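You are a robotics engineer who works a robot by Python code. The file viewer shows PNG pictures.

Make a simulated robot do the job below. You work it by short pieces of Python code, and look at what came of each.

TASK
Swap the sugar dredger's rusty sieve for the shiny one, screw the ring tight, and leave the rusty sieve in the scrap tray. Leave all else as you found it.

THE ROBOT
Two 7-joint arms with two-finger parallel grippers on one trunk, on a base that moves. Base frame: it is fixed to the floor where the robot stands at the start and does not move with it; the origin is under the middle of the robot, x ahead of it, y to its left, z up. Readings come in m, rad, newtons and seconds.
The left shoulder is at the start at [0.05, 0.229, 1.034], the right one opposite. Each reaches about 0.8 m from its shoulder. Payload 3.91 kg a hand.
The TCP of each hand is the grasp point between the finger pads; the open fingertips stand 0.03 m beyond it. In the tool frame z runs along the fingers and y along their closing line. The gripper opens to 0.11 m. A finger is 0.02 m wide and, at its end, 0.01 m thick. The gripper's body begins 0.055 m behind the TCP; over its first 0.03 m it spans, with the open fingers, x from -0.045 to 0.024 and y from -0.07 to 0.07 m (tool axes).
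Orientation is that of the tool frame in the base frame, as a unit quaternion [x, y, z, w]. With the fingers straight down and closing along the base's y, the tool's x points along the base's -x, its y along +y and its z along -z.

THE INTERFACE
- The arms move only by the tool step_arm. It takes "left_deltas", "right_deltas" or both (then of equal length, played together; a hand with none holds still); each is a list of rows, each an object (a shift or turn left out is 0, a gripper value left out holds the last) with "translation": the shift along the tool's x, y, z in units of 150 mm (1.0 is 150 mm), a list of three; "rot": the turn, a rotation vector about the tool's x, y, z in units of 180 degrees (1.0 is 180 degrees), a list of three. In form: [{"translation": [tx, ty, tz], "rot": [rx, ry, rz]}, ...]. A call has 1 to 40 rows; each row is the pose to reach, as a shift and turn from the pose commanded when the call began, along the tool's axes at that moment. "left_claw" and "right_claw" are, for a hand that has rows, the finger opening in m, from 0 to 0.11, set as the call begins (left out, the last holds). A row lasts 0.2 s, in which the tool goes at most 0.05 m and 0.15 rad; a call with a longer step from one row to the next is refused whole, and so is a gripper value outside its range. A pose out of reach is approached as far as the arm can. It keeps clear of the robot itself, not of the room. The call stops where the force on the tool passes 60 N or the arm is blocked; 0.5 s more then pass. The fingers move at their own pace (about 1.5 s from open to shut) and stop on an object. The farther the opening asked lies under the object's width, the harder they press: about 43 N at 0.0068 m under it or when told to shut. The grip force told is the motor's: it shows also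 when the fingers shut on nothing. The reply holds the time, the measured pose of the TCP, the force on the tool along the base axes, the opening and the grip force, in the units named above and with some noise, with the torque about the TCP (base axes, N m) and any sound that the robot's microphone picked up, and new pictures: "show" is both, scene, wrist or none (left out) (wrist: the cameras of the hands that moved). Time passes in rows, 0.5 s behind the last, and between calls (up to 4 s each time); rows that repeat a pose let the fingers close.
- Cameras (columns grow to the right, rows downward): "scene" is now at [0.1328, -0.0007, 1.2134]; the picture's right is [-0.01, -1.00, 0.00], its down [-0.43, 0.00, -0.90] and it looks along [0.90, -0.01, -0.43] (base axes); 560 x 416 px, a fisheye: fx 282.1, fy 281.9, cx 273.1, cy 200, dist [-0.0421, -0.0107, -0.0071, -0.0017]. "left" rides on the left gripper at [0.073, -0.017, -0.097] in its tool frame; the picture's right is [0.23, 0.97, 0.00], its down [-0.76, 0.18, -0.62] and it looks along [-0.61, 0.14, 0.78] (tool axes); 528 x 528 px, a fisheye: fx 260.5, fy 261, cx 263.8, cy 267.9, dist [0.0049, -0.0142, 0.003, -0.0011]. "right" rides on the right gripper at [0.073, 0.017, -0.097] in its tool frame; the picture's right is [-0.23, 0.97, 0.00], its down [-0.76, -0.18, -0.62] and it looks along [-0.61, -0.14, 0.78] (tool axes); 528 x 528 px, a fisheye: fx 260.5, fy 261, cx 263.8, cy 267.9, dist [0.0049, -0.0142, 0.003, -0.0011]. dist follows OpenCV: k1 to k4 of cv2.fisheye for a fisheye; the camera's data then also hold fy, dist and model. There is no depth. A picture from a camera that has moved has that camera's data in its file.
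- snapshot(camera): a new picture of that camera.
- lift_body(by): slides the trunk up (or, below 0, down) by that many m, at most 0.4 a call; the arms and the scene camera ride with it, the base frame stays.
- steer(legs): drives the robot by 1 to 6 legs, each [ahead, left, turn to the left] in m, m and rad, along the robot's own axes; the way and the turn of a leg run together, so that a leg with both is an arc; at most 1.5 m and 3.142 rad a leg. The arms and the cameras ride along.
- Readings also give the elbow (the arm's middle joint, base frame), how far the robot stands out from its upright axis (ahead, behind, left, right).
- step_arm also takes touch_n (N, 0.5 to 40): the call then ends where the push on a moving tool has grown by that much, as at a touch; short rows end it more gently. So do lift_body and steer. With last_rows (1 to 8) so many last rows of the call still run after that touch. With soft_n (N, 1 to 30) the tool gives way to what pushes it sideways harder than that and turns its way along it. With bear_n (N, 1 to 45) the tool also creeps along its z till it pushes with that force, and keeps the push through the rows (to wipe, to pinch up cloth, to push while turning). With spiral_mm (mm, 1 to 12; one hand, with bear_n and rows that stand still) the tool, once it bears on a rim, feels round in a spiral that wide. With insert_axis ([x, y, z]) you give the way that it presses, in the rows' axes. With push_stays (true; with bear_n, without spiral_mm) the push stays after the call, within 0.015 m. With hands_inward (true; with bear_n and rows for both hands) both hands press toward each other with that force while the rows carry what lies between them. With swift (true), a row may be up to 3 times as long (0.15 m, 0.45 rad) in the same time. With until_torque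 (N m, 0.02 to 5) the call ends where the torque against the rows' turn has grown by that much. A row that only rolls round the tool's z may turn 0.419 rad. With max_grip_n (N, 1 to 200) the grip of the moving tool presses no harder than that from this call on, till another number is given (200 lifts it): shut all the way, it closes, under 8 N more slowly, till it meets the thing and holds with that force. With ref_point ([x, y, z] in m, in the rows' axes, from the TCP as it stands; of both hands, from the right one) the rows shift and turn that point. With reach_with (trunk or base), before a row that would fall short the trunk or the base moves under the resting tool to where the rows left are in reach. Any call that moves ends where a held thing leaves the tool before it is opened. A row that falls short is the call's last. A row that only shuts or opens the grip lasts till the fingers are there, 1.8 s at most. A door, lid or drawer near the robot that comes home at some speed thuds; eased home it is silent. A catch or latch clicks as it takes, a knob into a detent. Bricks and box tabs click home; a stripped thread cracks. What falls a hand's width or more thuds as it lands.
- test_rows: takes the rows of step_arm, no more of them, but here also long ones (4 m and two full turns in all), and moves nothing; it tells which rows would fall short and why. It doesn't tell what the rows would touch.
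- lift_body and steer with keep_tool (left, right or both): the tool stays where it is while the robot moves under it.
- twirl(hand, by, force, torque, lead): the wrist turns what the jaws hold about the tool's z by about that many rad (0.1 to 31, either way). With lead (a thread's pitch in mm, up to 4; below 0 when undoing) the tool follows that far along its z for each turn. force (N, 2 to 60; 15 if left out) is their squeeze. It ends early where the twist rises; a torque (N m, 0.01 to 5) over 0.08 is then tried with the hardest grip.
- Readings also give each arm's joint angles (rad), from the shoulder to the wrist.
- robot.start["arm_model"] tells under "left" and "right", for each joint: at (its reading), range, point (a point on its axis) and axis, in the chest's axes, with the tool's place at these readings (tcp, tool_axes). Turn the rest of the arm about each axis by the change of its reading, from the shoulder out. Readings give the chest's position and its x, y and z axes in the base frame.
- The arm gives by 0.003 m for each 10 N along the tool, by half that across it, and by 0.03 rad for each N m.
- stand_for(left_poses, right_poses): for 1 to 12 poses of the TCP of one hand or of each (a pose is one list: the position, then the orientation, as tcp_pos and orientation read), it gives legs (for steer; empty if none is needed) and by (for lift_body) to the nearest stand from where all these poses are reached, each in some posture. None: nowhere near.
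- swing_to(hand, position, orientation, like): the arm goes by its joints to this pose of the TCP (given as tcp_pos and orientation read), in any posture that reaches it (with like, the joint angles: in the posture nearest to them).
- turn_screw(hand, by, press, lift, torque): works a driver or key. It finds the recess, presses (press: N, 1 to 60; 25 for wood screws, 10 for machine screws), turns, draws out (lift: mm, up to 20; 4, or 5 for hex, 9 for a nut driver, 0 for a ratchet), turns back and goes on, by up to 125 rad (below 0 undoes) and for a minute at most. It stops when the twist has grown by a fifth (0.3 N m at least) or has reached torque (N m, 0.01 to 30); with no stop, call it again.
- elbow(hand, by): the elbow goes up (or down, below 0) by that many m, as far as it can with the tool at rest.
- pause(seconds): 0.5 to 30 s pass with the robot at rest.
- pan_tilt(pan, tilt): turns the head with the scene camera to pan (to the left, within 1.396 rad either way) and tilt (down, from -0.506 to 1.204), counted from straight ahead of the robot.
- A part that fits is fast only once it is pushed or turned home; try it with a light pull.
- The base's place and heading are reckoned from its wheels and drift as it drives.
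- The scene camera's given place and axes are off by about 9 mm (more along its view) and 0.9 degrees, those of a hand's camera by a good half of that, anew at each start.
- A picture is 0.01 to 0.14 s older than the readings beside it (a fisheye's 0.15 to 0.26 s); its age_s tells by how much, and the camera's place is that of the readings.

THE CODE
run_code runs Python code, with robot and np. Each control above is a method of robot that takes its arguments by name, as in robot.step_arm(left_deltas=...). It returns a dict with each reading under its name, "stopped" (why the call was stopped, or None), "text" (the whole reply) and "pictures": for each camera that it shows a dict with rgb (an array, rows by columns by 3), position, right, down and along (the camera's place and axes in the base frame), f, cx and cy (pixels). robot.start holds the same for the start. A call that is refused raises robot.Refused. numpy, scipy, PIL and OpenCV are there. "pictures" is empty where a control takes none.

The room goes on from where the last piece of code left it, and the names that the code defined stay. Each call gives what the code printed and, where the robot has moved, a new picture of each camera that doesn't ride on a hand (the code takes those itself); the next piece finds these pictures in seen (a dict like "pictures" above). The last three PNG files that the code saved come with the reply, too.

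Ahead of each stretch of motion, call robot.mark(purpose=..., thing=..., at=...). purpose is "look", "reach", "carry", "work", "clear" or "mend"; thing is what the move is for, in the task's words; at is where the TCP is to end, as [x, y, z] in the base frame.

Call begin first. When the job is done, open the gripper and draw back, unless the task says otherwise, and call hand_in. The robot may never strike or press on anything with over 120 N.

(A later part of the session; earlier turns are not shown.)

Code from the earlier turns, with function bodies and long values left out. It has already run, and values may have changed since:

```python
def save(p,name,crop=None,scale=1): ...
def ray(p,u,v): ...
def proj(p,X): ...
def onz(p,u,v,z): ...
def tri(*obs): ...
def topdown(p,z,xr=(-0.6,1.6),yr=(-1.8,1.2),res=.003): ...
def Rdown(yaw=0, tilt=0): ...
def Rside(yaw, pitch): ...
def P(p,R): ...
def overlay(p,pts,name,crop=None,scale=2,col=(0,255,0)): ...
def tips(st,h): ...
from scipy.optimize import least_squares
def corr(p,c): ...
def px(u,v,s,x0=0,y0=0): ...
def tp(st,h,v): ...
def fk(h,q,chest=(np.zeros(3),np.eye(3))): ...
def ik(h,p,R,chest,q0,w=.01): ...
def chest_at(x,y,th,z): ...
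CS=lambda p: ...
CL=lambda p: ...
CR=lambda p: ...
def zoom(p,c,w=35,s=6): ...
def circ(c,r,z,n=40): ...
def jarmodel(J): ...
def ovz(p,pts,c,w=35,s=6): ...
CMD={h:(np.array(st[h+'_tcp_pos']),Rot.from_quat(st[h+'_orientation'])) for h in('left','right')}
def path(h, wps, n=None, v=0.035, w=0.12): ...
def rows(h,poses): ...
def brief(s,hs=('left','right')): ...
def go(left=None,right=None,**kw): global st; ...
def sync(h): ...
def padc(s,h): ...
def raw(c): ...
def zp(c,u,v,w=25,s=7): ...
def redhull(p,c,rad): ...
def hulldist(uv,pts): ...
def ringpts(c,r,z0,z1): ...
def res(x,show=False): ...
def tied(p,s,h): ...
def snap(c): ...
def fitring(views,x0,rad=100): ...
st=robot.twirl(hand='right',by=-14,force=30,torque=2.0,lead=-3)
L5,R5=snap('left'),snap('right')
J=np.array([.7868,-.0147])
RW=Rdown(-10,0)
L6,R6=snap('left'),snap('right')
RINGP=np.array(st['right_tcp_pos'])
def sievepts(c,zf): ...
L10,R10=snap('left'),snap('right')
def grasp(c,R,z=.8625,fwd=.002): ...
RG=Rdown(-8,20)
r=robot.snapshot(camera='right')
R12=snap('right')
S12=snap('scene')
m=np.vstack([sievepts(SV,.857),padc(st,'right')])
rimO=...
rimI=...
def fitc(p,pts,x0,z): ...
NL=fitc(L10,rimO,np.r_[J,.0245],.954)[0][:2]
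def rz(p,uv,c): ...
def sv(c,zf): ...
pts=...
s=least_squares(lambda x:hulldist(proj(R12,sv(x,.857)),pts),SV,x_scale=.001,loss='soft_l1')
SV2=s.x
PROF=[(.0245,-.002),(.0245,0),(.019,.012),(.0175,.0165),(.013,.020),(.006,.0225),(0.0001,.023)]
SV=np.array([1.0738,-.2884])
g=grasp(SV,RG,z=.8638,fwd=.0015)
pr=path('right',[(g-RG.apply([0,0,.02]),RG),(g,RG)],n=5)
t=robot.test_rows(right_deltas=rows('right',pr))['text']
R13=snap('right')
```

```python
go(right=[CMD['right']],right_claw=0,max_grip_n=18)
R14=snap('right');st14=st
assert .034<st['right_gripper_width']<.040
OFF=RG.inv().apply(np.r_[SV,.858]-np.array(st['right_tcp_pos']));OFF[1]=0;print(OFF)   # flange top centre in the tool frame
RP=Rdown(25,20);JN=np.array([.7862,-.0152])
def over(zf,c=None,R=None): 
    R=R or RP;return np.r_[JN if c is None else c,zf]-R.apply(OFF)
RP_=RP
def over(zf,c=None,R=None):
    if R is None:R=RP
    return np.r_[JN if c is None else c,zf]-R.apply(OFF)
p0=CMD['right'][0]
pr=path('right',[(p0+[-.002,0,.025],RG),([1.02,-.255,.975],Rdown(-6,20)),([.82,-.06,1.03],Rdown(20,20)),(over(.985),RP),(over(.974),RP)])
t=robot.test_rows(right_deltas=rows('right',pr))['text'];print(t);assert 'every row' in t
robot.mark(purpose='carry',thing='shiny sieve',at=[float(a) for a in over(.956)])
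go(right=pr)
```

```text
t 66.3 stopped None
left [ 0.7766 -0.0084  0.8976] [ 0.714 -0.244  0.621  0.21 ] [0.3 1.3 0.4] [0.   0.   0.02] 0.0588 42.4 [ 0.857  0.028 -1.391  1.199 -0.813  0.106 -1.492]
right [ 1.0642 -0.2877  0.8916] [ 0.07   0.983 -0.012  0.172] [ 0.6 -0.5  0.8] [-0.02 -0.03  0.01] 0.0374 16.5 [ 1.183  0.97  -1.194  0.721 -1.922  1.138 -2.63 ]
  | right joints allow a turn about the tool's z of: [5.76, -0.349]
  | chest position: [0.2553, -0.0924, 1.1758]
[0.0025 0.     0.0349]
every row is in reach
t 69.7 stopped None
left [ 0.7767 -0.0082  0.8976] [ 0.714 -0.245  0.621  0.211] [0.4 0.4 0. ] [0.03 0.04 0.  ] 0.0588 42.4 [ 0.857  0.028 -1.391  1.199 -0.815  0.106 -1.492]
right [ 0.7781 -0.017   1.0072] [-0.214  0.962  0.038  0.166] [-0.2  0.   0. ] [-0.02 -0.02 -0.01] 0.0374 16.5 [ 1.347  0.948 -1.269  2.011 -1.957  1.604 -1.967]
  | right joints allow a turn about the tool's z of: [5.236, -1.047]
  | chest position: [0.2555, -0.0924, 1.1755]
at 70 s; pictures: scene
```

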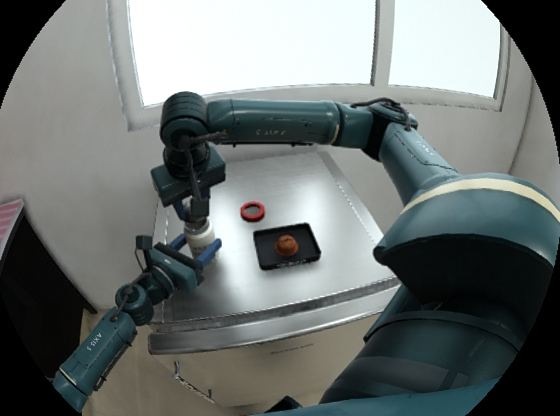

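```python
L15,R15=snap('left'),snap('right');st15=st
c=tp(st,'right',OFF);print(c)
m=np.vstack([sv(c[:2],c[2])[:100],circ(JN,.0247,.954),padc(st,'right')])
overlay(L15,m,'a.png',(150,0,480,260),4);overlay(R15,m,'b.png',(170,150,370,310),6);save(R14,'c.png',(170,150,370,310),6)
```

```text
[ 0.7866 -0.013   0.9735]
at 70 s; pictures: a.png, b.png, c.png
```

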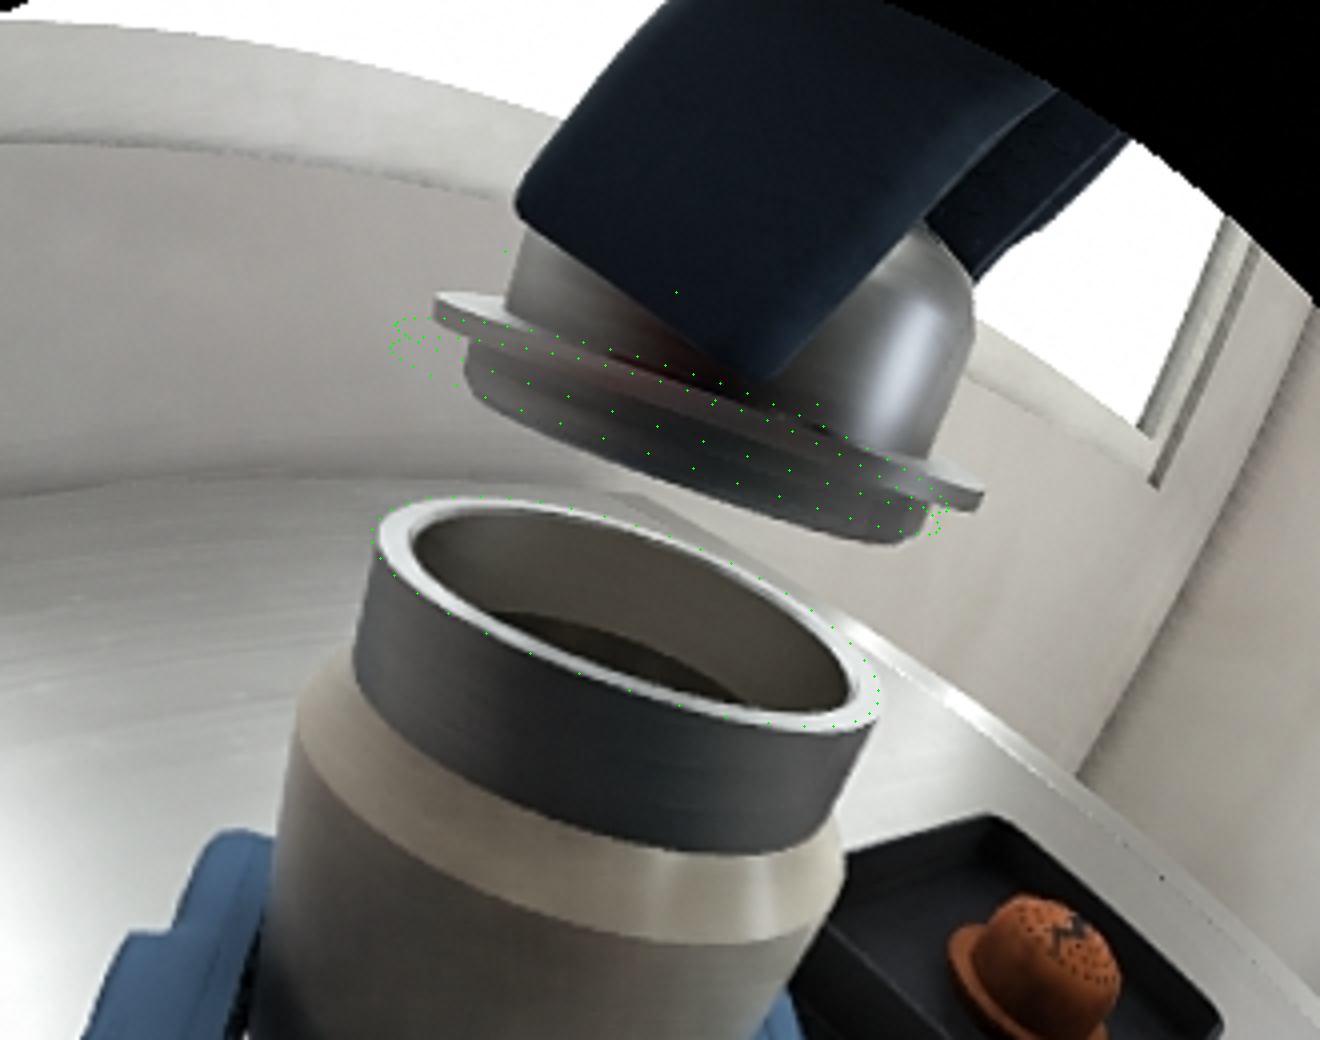

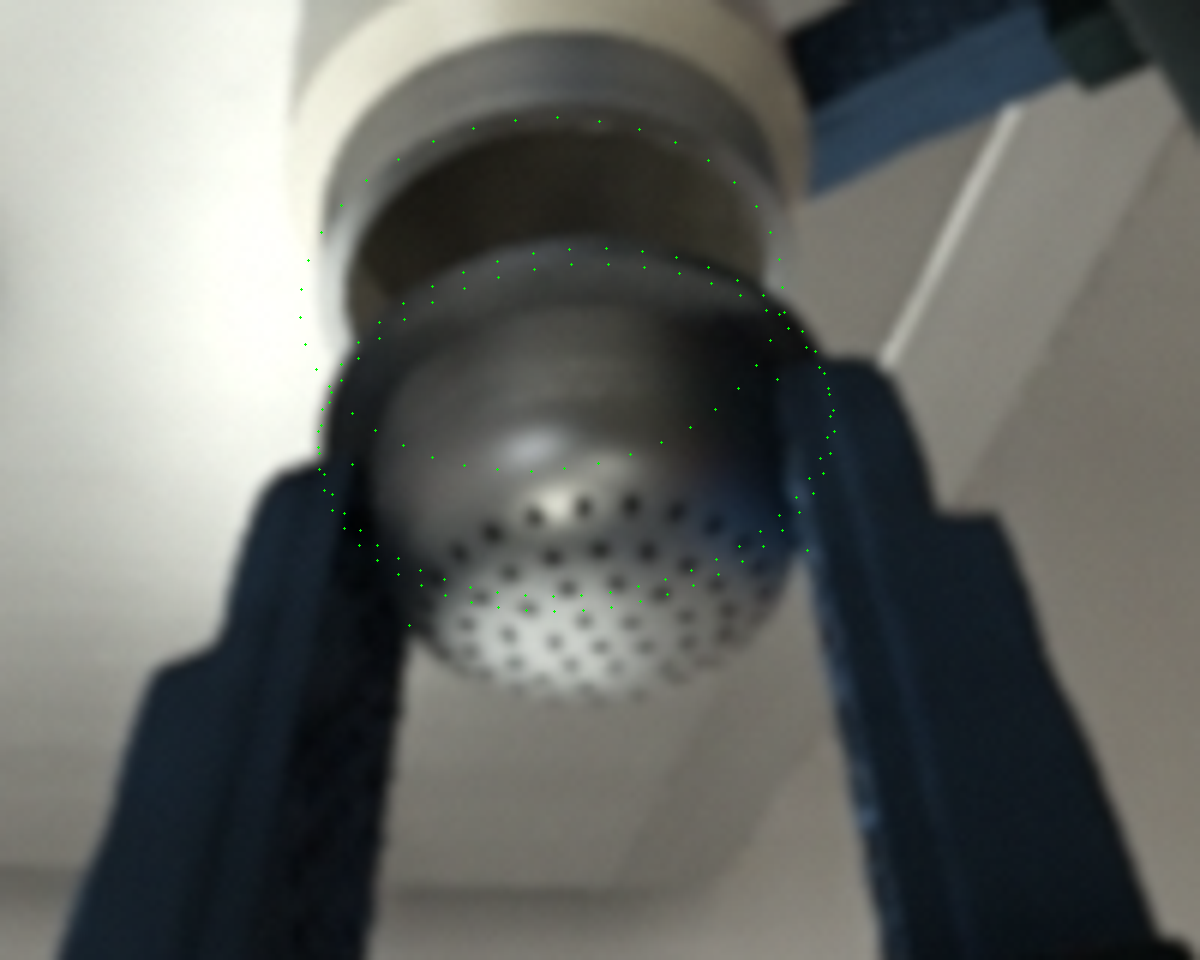

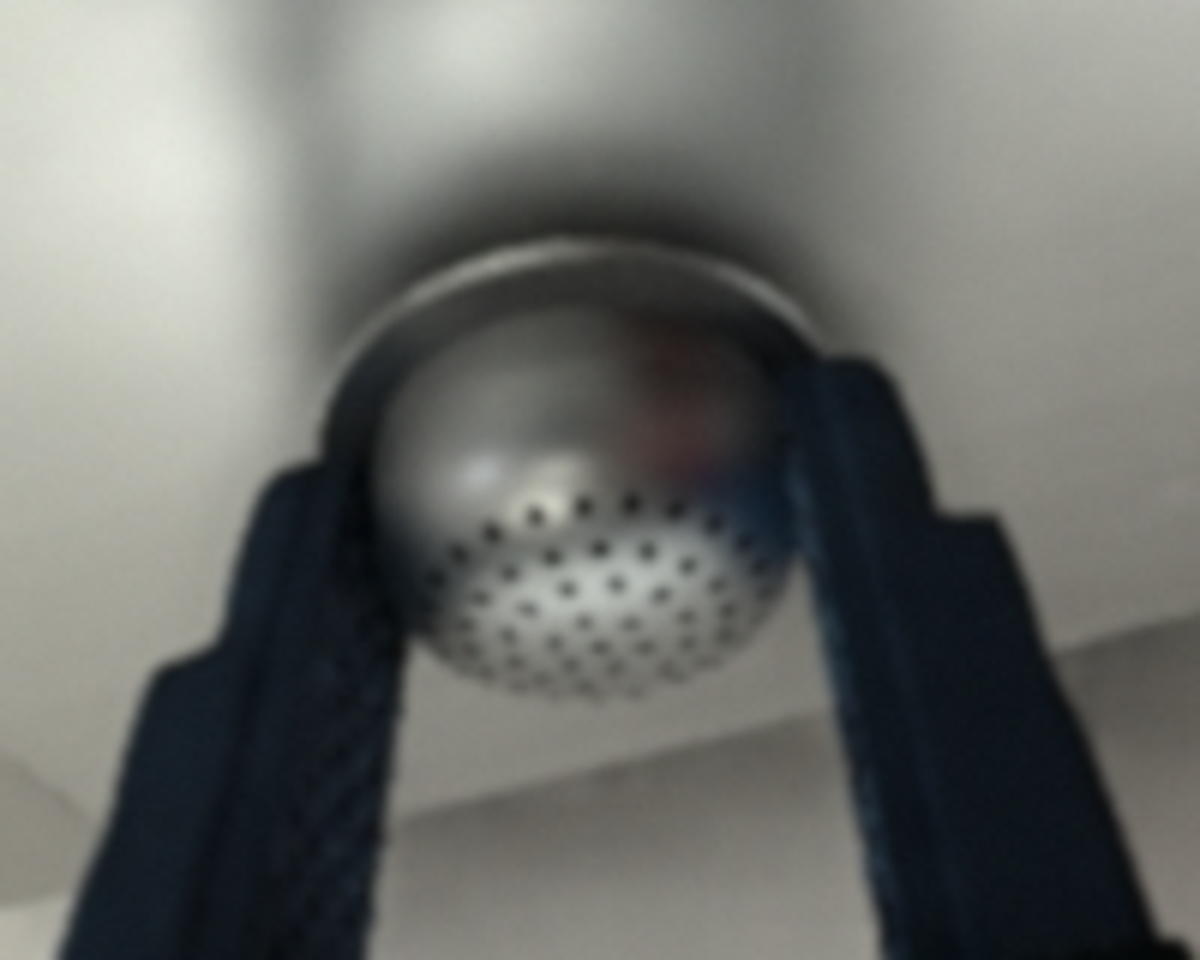

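```python
for uv in[(435,295),(432,318),(985,490),(978,510),(463,372),(925,528)]:
    print(uv,np.round(rz(L15,px(*uv,4,150,0),NL),4))
print(fitc(L15,rimO,np.r_[J,.0245],.954), L15['position'])
def fit3(p,pts,x0,r):
    s=least_squares(lambda x:hulldist(proj(p,circ(x[:2],r,x[2],120)),pts),x0,x_scale=.001);return s.x,s.fun.std()
nk=np.array([px(u,v,6,170,150) for u,v in[(320,290),(332,232),(385,165),(470,117),(560,102),(660,114),(745,165),(792,240)]])
fl=np.array([px(u,v,6,170,150) for u,v in[(324,430),(345,360),(410,290),(490,251),(580,235),(680,248),(770,295),(820,350)]])
print(fitc(R15,nk,np.r_[J,.0245],.954),fitc(R15,fl,np.r_[J,.0245],.9735))
print(CMD['right'][0],st['right_tcp_pos'])
```

```text
(435, 295) [0.0248 0.9766]
(432, 318) [0.0246 0.9745]
(985, 490) [-0.0246  0.9764]
(978, 510) [-0.0247  0.9745]
(463, 372) [0.021  0.9702]
(925, 528) [-0.0213  0.9708]
(array([ 0.7857, -0.0157,  0.0247]), np.float64(0.6060159729103703)) [0.7239 0.0585 0.9838]
(array([ 0.7835, -0.0141,  0.024 ]), np.float64(0.14694496789487468)) (array([ 0.7826, -0.0139,  0.0233]), np.float64(0.34345994894472515))
[ 0.7775 -0.0193  1.0076] [0.7781, -0.017, 1.0072]
at 70 s; pictures: none, as the robot has not moved
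```

```python
p0=CMD['right'][0]
go(right=path('right',[(p0+[.0002,-.0003,-.027],RP)],n=10),touch_n=4)
L16,R16=snap('left'),snap('right');st16=st
print(tp(st,'right',OFF))
save(L16,'a.png',(150,0,480,260),4);save(R16,'b.png',(170,150,370,310),5)
```

```text
t 71.9 stopped stopped in row 8 (right hand): the force on the tool changed by as much as was asked; the commanded pose now lies on the row's line, as far along as the tool got
left [ 0.7766 -0.0083  0.8976] [ 0.714 -0.245  0.621  0.211] [0.4 0.2 0.6] [-0.02  0.04  0.01] 0.0588 42.9 [ 0.857  0.028 -1.391  1.199 -0.813  0.108 -1.492]
right [ 0.7804 -0.018   0.9897] [-0.214  0.962  0.038  0.166] [-0.1 -0.2  0. ] [-0.05 -0.03  0.01] 0.0374 17.6 [ 1.314  0.949 -1.288  2.011 -1.991  1.569 -1.963]
  | right joints allow a turn about the tool's z of: [5.236, -1.047]
  | chest position: [0.2553, -0.0925, 1.1755]
  | stopped in row 8 (right hand): the force on the tool changed by as much as was asked; the commanded pose now lies on the row's line, as far along as the tool got
[ 0.7889 -0.014   0.956 ]
at 72 s; pictures: scene, a.png, b.png
```

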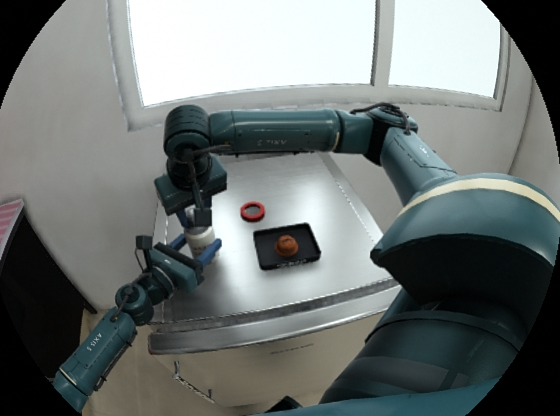

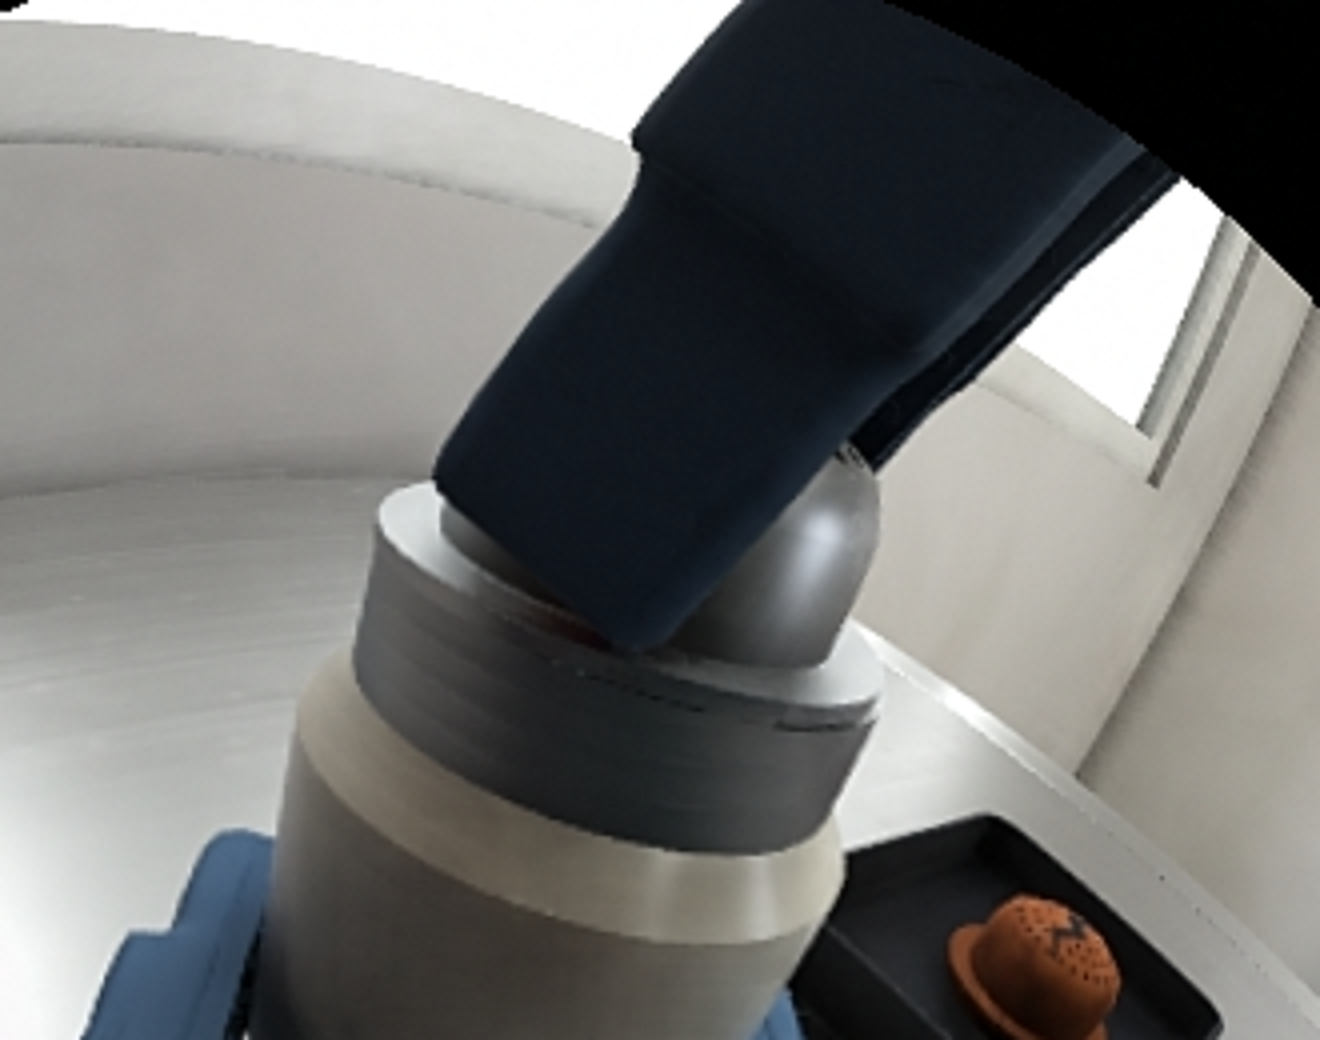

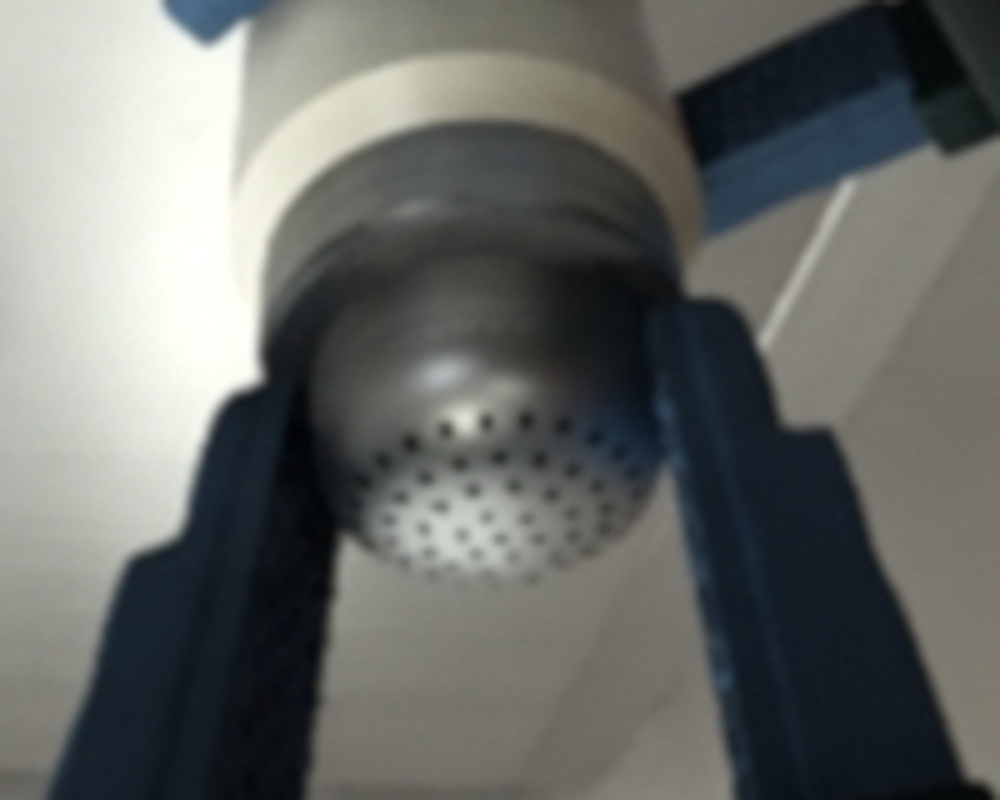

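```python
p0=CMD['right'][0]
robot.mark(purpose='clear',thing='shiny sieve',at=[float(a) for a in p0+[0,0,.035]])
go(right=[CMD['right']],right_claw=.052)
pr=path('right',[(p0+[0,0,.034],RP),([.81,-.05,1.04],Rdown(14,12)),([.885,-.125,.99],Rdown(-7,2)),(RINGP+[0,0,.06],RW),(RINGP+[0,0,.028],RW)])
robot.mark(purpose='reach',thing='ring',at=[float(a) for a in RINGP])
go(right=pr,right_claw=.076)
```

```text
t 72.4 stopped None
left [ 0.7766 -0.0083  0.8976] [ 0.714 -0.244  0.621  0.211] [-0.1  0.1 -0.1] [0.02 0.02 0.  ] 0.0588 42.5 [ 0.857  0.028 -1.391  1.199 -0.815  0.108 -1.492]
right [ 0.7804 -0.0179  0.9897] [-0.214  0.962  0.038  0.166] [ 0.5 -0.8 -0.3] [0.01 0.02 0.  ] 0.0531 0.1 [ 1.314  0.949 -1.288  2.011 -1.991  1.569 -1.963]
  | right joints allow a turn about the tool's z of: [5.236, -1.047]
  | chest position: [0.2554, -0.0924, 1.1756]
t 74.9 stopped None
left [ 0.7766 -0.0081  0.8976] [ 0.714 -0.244  0.622  0.21 ] [-0.6  0.5  0.6] [0.   0.05 0.03] 0.0588 42.4 [ 0.857  0.028 -1.391  1.199 -0.815  0.108 -1.492]
right [ 0.8923 -0.1361  0.907 ] [0.09  0.996 0.001 0.003] [-0.3 -0.3  1. ] [ 0.   -0.05 -0.02] 0.0754 0.1 [ 1.176  1.038 -1.248  1.438 -1.77   1.522 -1.986]
  | right joints allow a turn about the tool's z of: [5.061, -0.873]
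  | chest position: [0.2553, -0.0924, 1.1756]
at 75 s; pictures: scene
```

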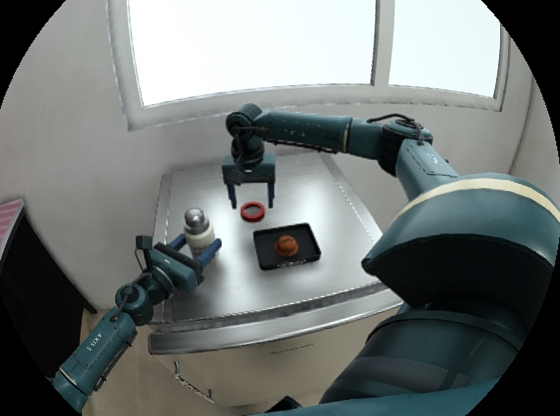

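```python
L17,R17=snap('left'),snap('right');st17=st
def ringxy(p,c,z0,r=.0295,h=.015):
    H=redhull(p,proj(p,np.r_[c[:2],z0+.008])[0],90)
    s=least_squares(lambda x:hulldist(proj(p,ringpts(x[:2],x[2],z0,z0+h)),H),np.r_[c[:2],r],loss='soft_l1',x_scale=.001);return s.x,s.fun.std()
print(ringxy(R17,RINGP,.85),ringxy(R6,RINGP,.85),RINGP,st['right_tcp_pos'],CMD['right'][0])
save(L17,'a.png',(150,0,480,260),4);overlay(R17,ringpts(RINGP,.0295,.85,.865),'b.png',(170,130,370,290),5);
```

```text
(array([ 0.8936, -0.134 ,  0.0286]), np.float64(0.4667229627453164)) (array([ 0.8933, -0.1341,  0.0292]), np.float64(0.895473782101513)) [ 0.8939 -0.1345  0.8804] [0.8923, -0.1361, 0.907] [ 0.8939 -0.1345  0.9084]
at 75 s; pictures: a.png, b.png
```

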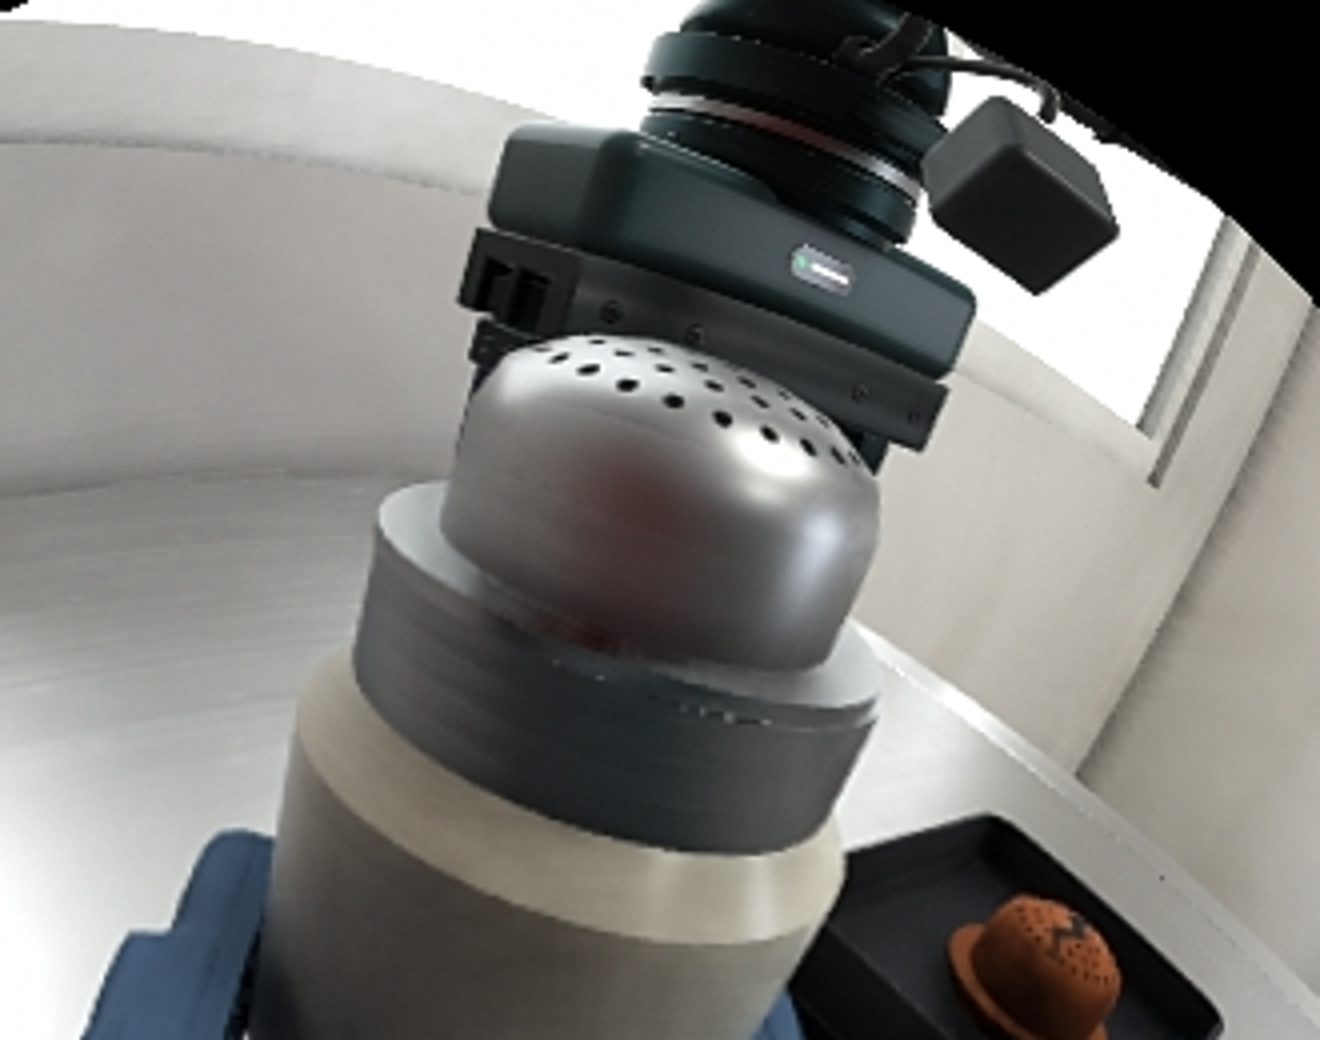

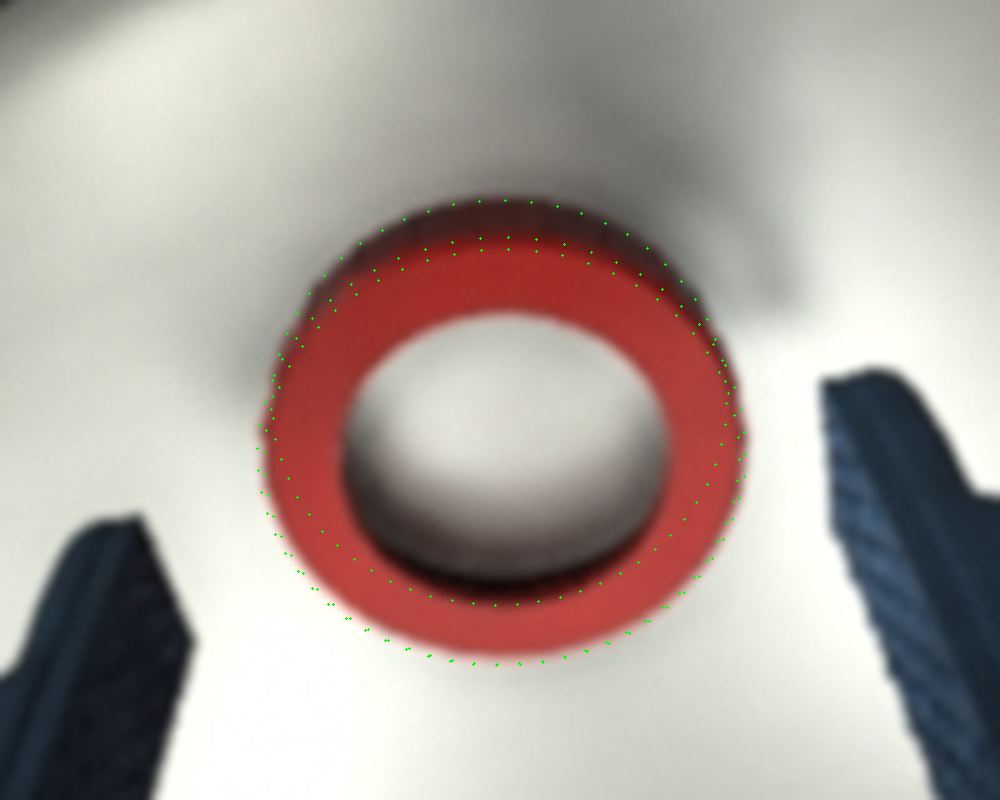

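```python
sync('right')
go(right=path('right',[([.8938,-.1342,.8825],RW)],n=4))
assert not st['stopped']
go(right=[CMD['right']],right_claw=0,max_grip_n=30)
assert .055<st['right_gripper_width']<.062
R18=snap('right');st18=st;print(ringxy(R18,RINGP,.85))
p0=CMD['right'][0];RT=Rdown(44,0)
pr=path('right',[(p0+[0,0,.05],RW),([.878,-.116,.995],Rdown(4)),([.805,-.035,1.037],Rdown(36)),(np.r_[J,1.024],RT),(np.r_[J,1.009],RT)])
t=robot.test_rows(right_deltas=rows('right',pr))['text'];print(t);assert 'every row' in t
robot.mark(purpose='carry',thing='ring',at=[.787,-.0147,.98])
go(right=pr)
```

```text
t 75.9 stopped None
left [ 0.7766 -0.0081  0.8976] [ 0.714 -0.244  0.621  0.211] [-0.6  0.5  0.2] [0.02 0.02 0.  ] 0.0588 42.5 [ 0.857  0.028 -1.391  1.199 -0.815  0.106 -1.491]
right [ 0.8933 -0.1324  0.8842] [0.09  0.996 0.001 0.   ] [-0.4 -0.1 -0.2] [0.02 0.04 0.02] 0.0754 0.1 [ 1.141  1.011 -1.26   1.393 -1.78   1.473 -2.002]
  | right joints allow a turn about the tool's z of: [5.061, -0.873]
  | chest position: [0.2554, -0.0924, 1.1756]
t 77.4 stopped None
left [ 0.7766 -0.0081  0.8976] [ 0.714 -0.244  0.621  0.211] [ 0.5  0.1 -0.1] [0.   0.04 0.  ] 0.0588 42.1 [ 0.857  0.028 -1.391  1.199 -0.815  0.108 -1.492]
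right [ 0.8933 -0.1324  0.8842] [0.086 0.996 0.001 0.   ] [ 0.2 -0.3  0.3] [0. 0. 0.] 0.0587 25.5 [ 1.141  1.011 -1.26   1.395 -1.78   1.473 -2.011]
  | right joints allow a turn about the tool's z of: [5.061, -0.873]
  | chest position: [0.2553, -0.0924, 1.1756]
(array([ 0.8936, -0.1322,  0.0292]), np.float64(0.800315991988634))
every row is in reach
t 80.0 stopped None
left [ 0.7767 -0.0082  0.8976] [ 0.713 -0.244  0.622  0.211] [0.8 0.9 0.1] [-0.02 -0.02 -0.01] 0.0588 42.3 [ 0.857  0.028 -1.391  1.199 -0.813  0.106 -1.491]
right [ 0.7863 -0.0145  1.0096] [-0.373  0.928 -0.002 -0.001] [ 0.1 -0.8 -0.3] [ 0.03 -0.03  0.02] 0.0587 25.1 [ 1.386  0.82  -1.244  1.698 -1.676  1.777 -2.459]
  | right joints allow a turn about the tool's z of: [5.411, -0.524]
  | chest position: [0.2554, -0.0925, 1.1753]
at 80 s; pictures: scene
```

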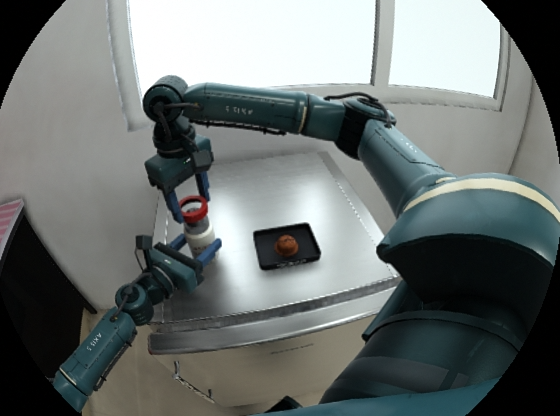

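```python
L19,R19=snap('left'),snap('right');st19=st
save(L19,'a.png',(150,0,480,260),4);save(R19,'b.png',(170,150,370,310),6);save(R5,'c.png',(170,150,370,310),6)
```

```text
at 80 s; pictures: a.png, b.png, c.png
```

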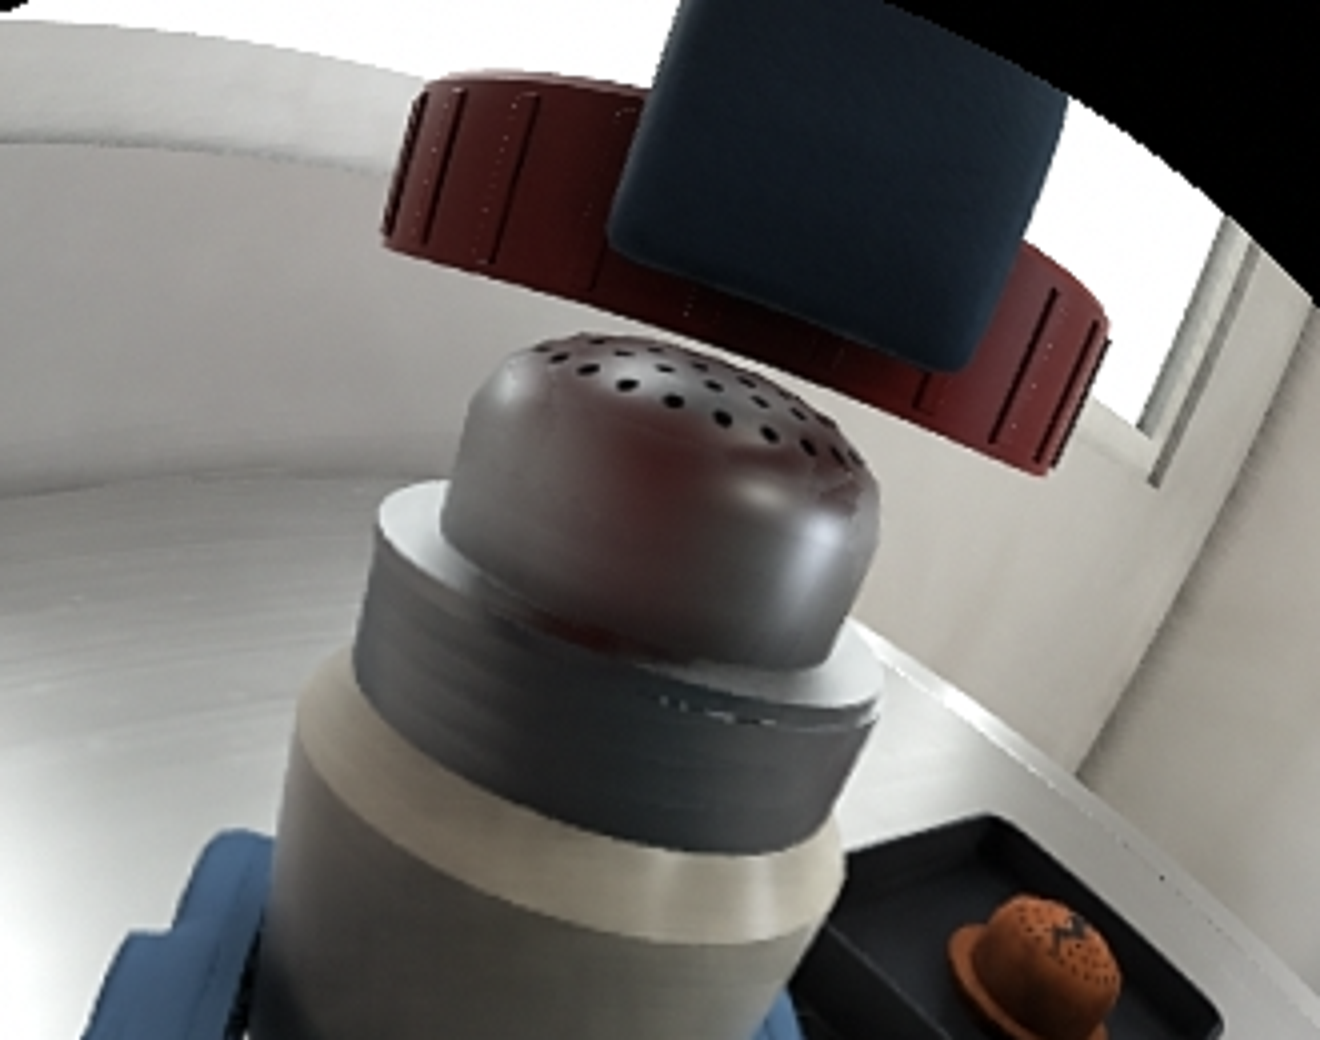

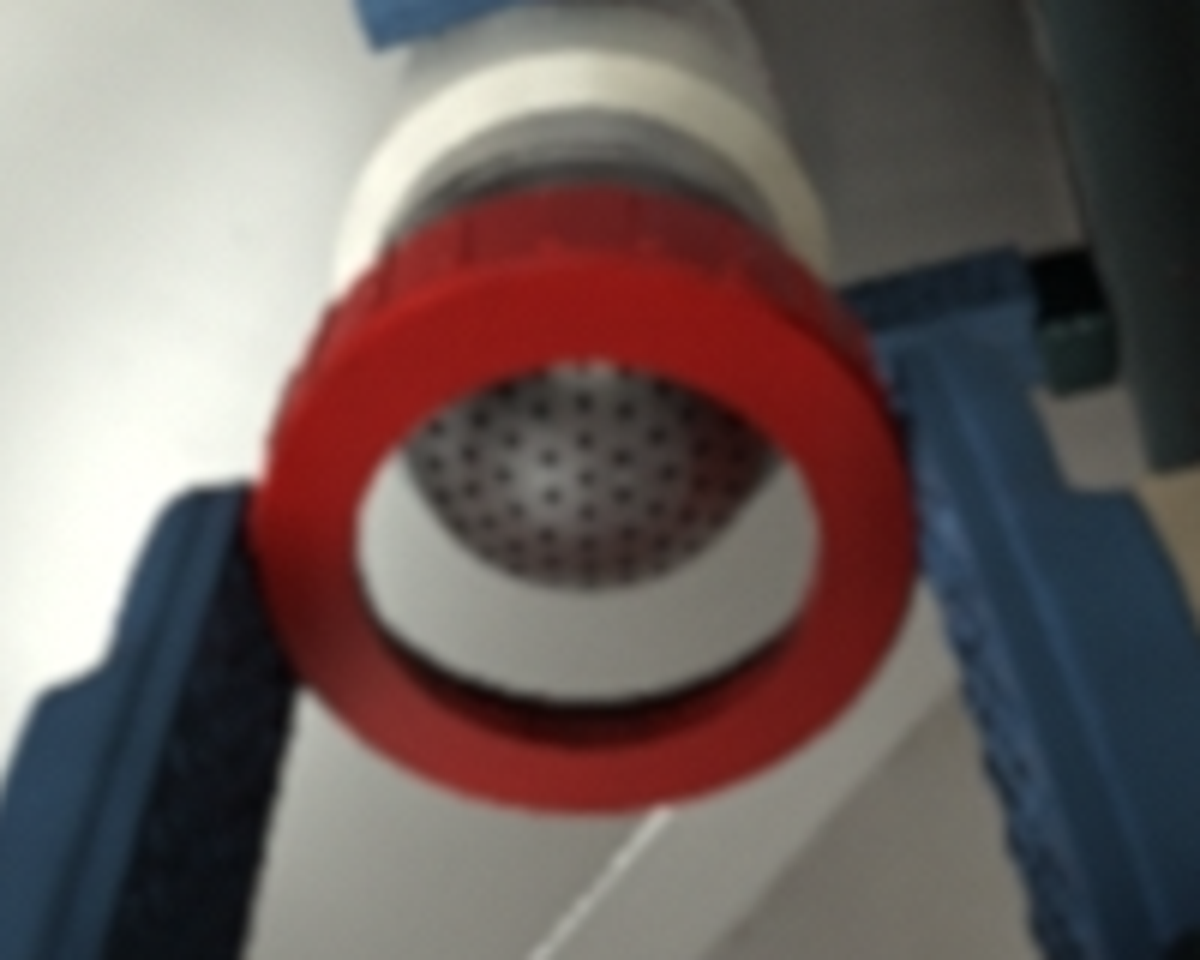

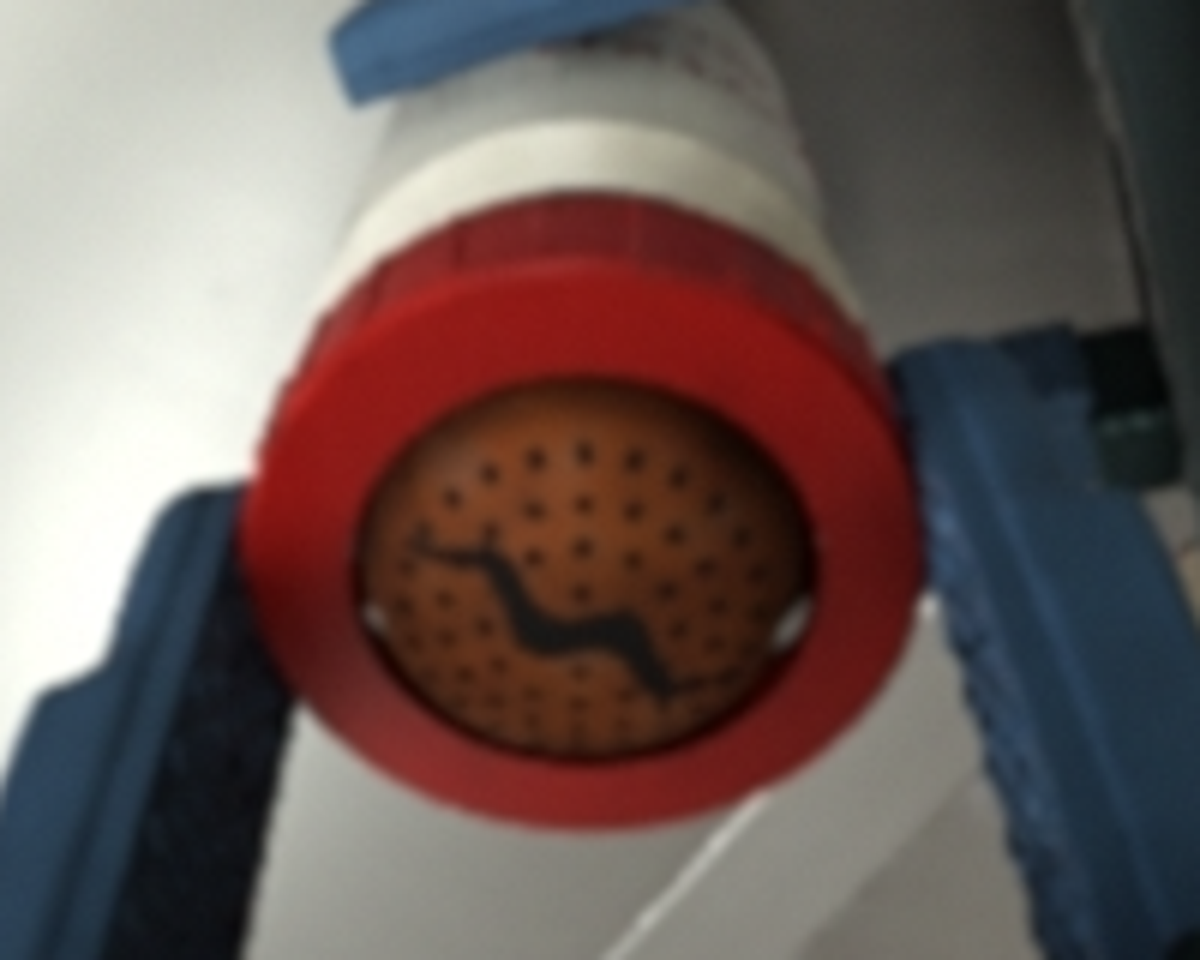

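```python
for uv in[(382,243),(418,93),(1048,474),(1112,335)]:
    print(uv,np.round(rz(L19,px(*uv,4,150,0),NL),4))
sh=np.array([px(u,v,6,170,150) for u,v in[(335,250),(365,160),(450,82),(585,51),(700,76),(790,155),(832,260)]])
rb=np.array([px(u,v,6,170,150) for u,v in[(330,308),(390,245),(480,200),(590,184),(700,206),(790,257),(850,320)]])
print(fitc(R19,sh,np.r_[J,.03],.936),fitc(R19,rb,np.r_[J,.029],.9775))
rt=np.array([px(u,v,6,170,150) for u,v in[(356,545),(400,440),(490,378),(590,360),(700,385),(780,450),(820,550),(780,660),(590,748),(400,660)]])
print(fitc(R19,rt,np.r_[J,.02],.9925))
dm=np.array([px(u,v,6,170,150) for u,v in[(402,460),(440,525),(510,574),(590,590),(680,570),(745,515)]])
s=least_squares(lambda x:hulldist(proj(R19,sv(x,.956)),dm),J,x_scale=.001);print(s.x,s.fun)
```

```text
(382, 243) [0.0301 0.9805]
(418, 93) [0.0302 0.9943]
(1048, 474) [-0.0288  0.9804]
(1112, 335) [-0.0291  0.9942]
(array([ 0.7838, -0.0163,  0.0291]), np.float64(0.2509148328822964)) (array([ 0.7843, -0.0158,  0.0284]), np.float64(0.19439672414377834))
(array([ 0.7848, -0.0152,  0.0197]), np.float64(0.2813997613759935))
[ 0.7829 -0.0156] [-1.2399  0.7846  0.2535  0.05   -0.0169 -0.3122]
at 80 s; pictures: none, as the robot has not moved
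```

```python
p0=CMD['right'][0];d=np.array([-.0007,-.0002,0])
go(right=path('right',[(p0+d+[0,0,-.008],RT),(p0+d+[0,0,-.038],RT)],n=11),touch_n=4)
L20,R20=snap('left'),snap('right');st20=st
save(L20,'a.png',(150,0,480,260),4);save(R20,'b.png',(170,150,370,310),5)
```

```text
t 82.3 stopped stopped in row 9 (right hand): the force on the tool changed by as much as was asked; the commanded pose now lies on the row's line, as far along as the tool got
left [ 0.7764 -0.0082  0.8977] [ 0.713 -0.244  0.622  0.211] [-1.  -0.7 -0.8] [ 0.01  0.05 -0.03] 0.0588 42.8 [ 0.855  0.03  -1.389  1.201 -0.815  0.108 -1.492]
right [ 0.7862 -0.0143  0.9863] [-0.373  0.928 -0.001  0.001] [0.4 0.4 0.7] [ 0.   -0.01  0.01] 0.0587 25.4 [ 1.342  0.826 -1.262  1.703 -1.709  1.73  -2.461]
  | right joints allow a turn about the tool's z of: [5.411, -0.524]
  | chest position: [0.255, -0.0925, 1.1756]
  | stopped in row 9 (right hand): the force on the tool changed by as much as was asked; the commanded pose now lies on the row's line, as far along as the tool got
at 82 s; pictures: scene, a.png, b.png
```

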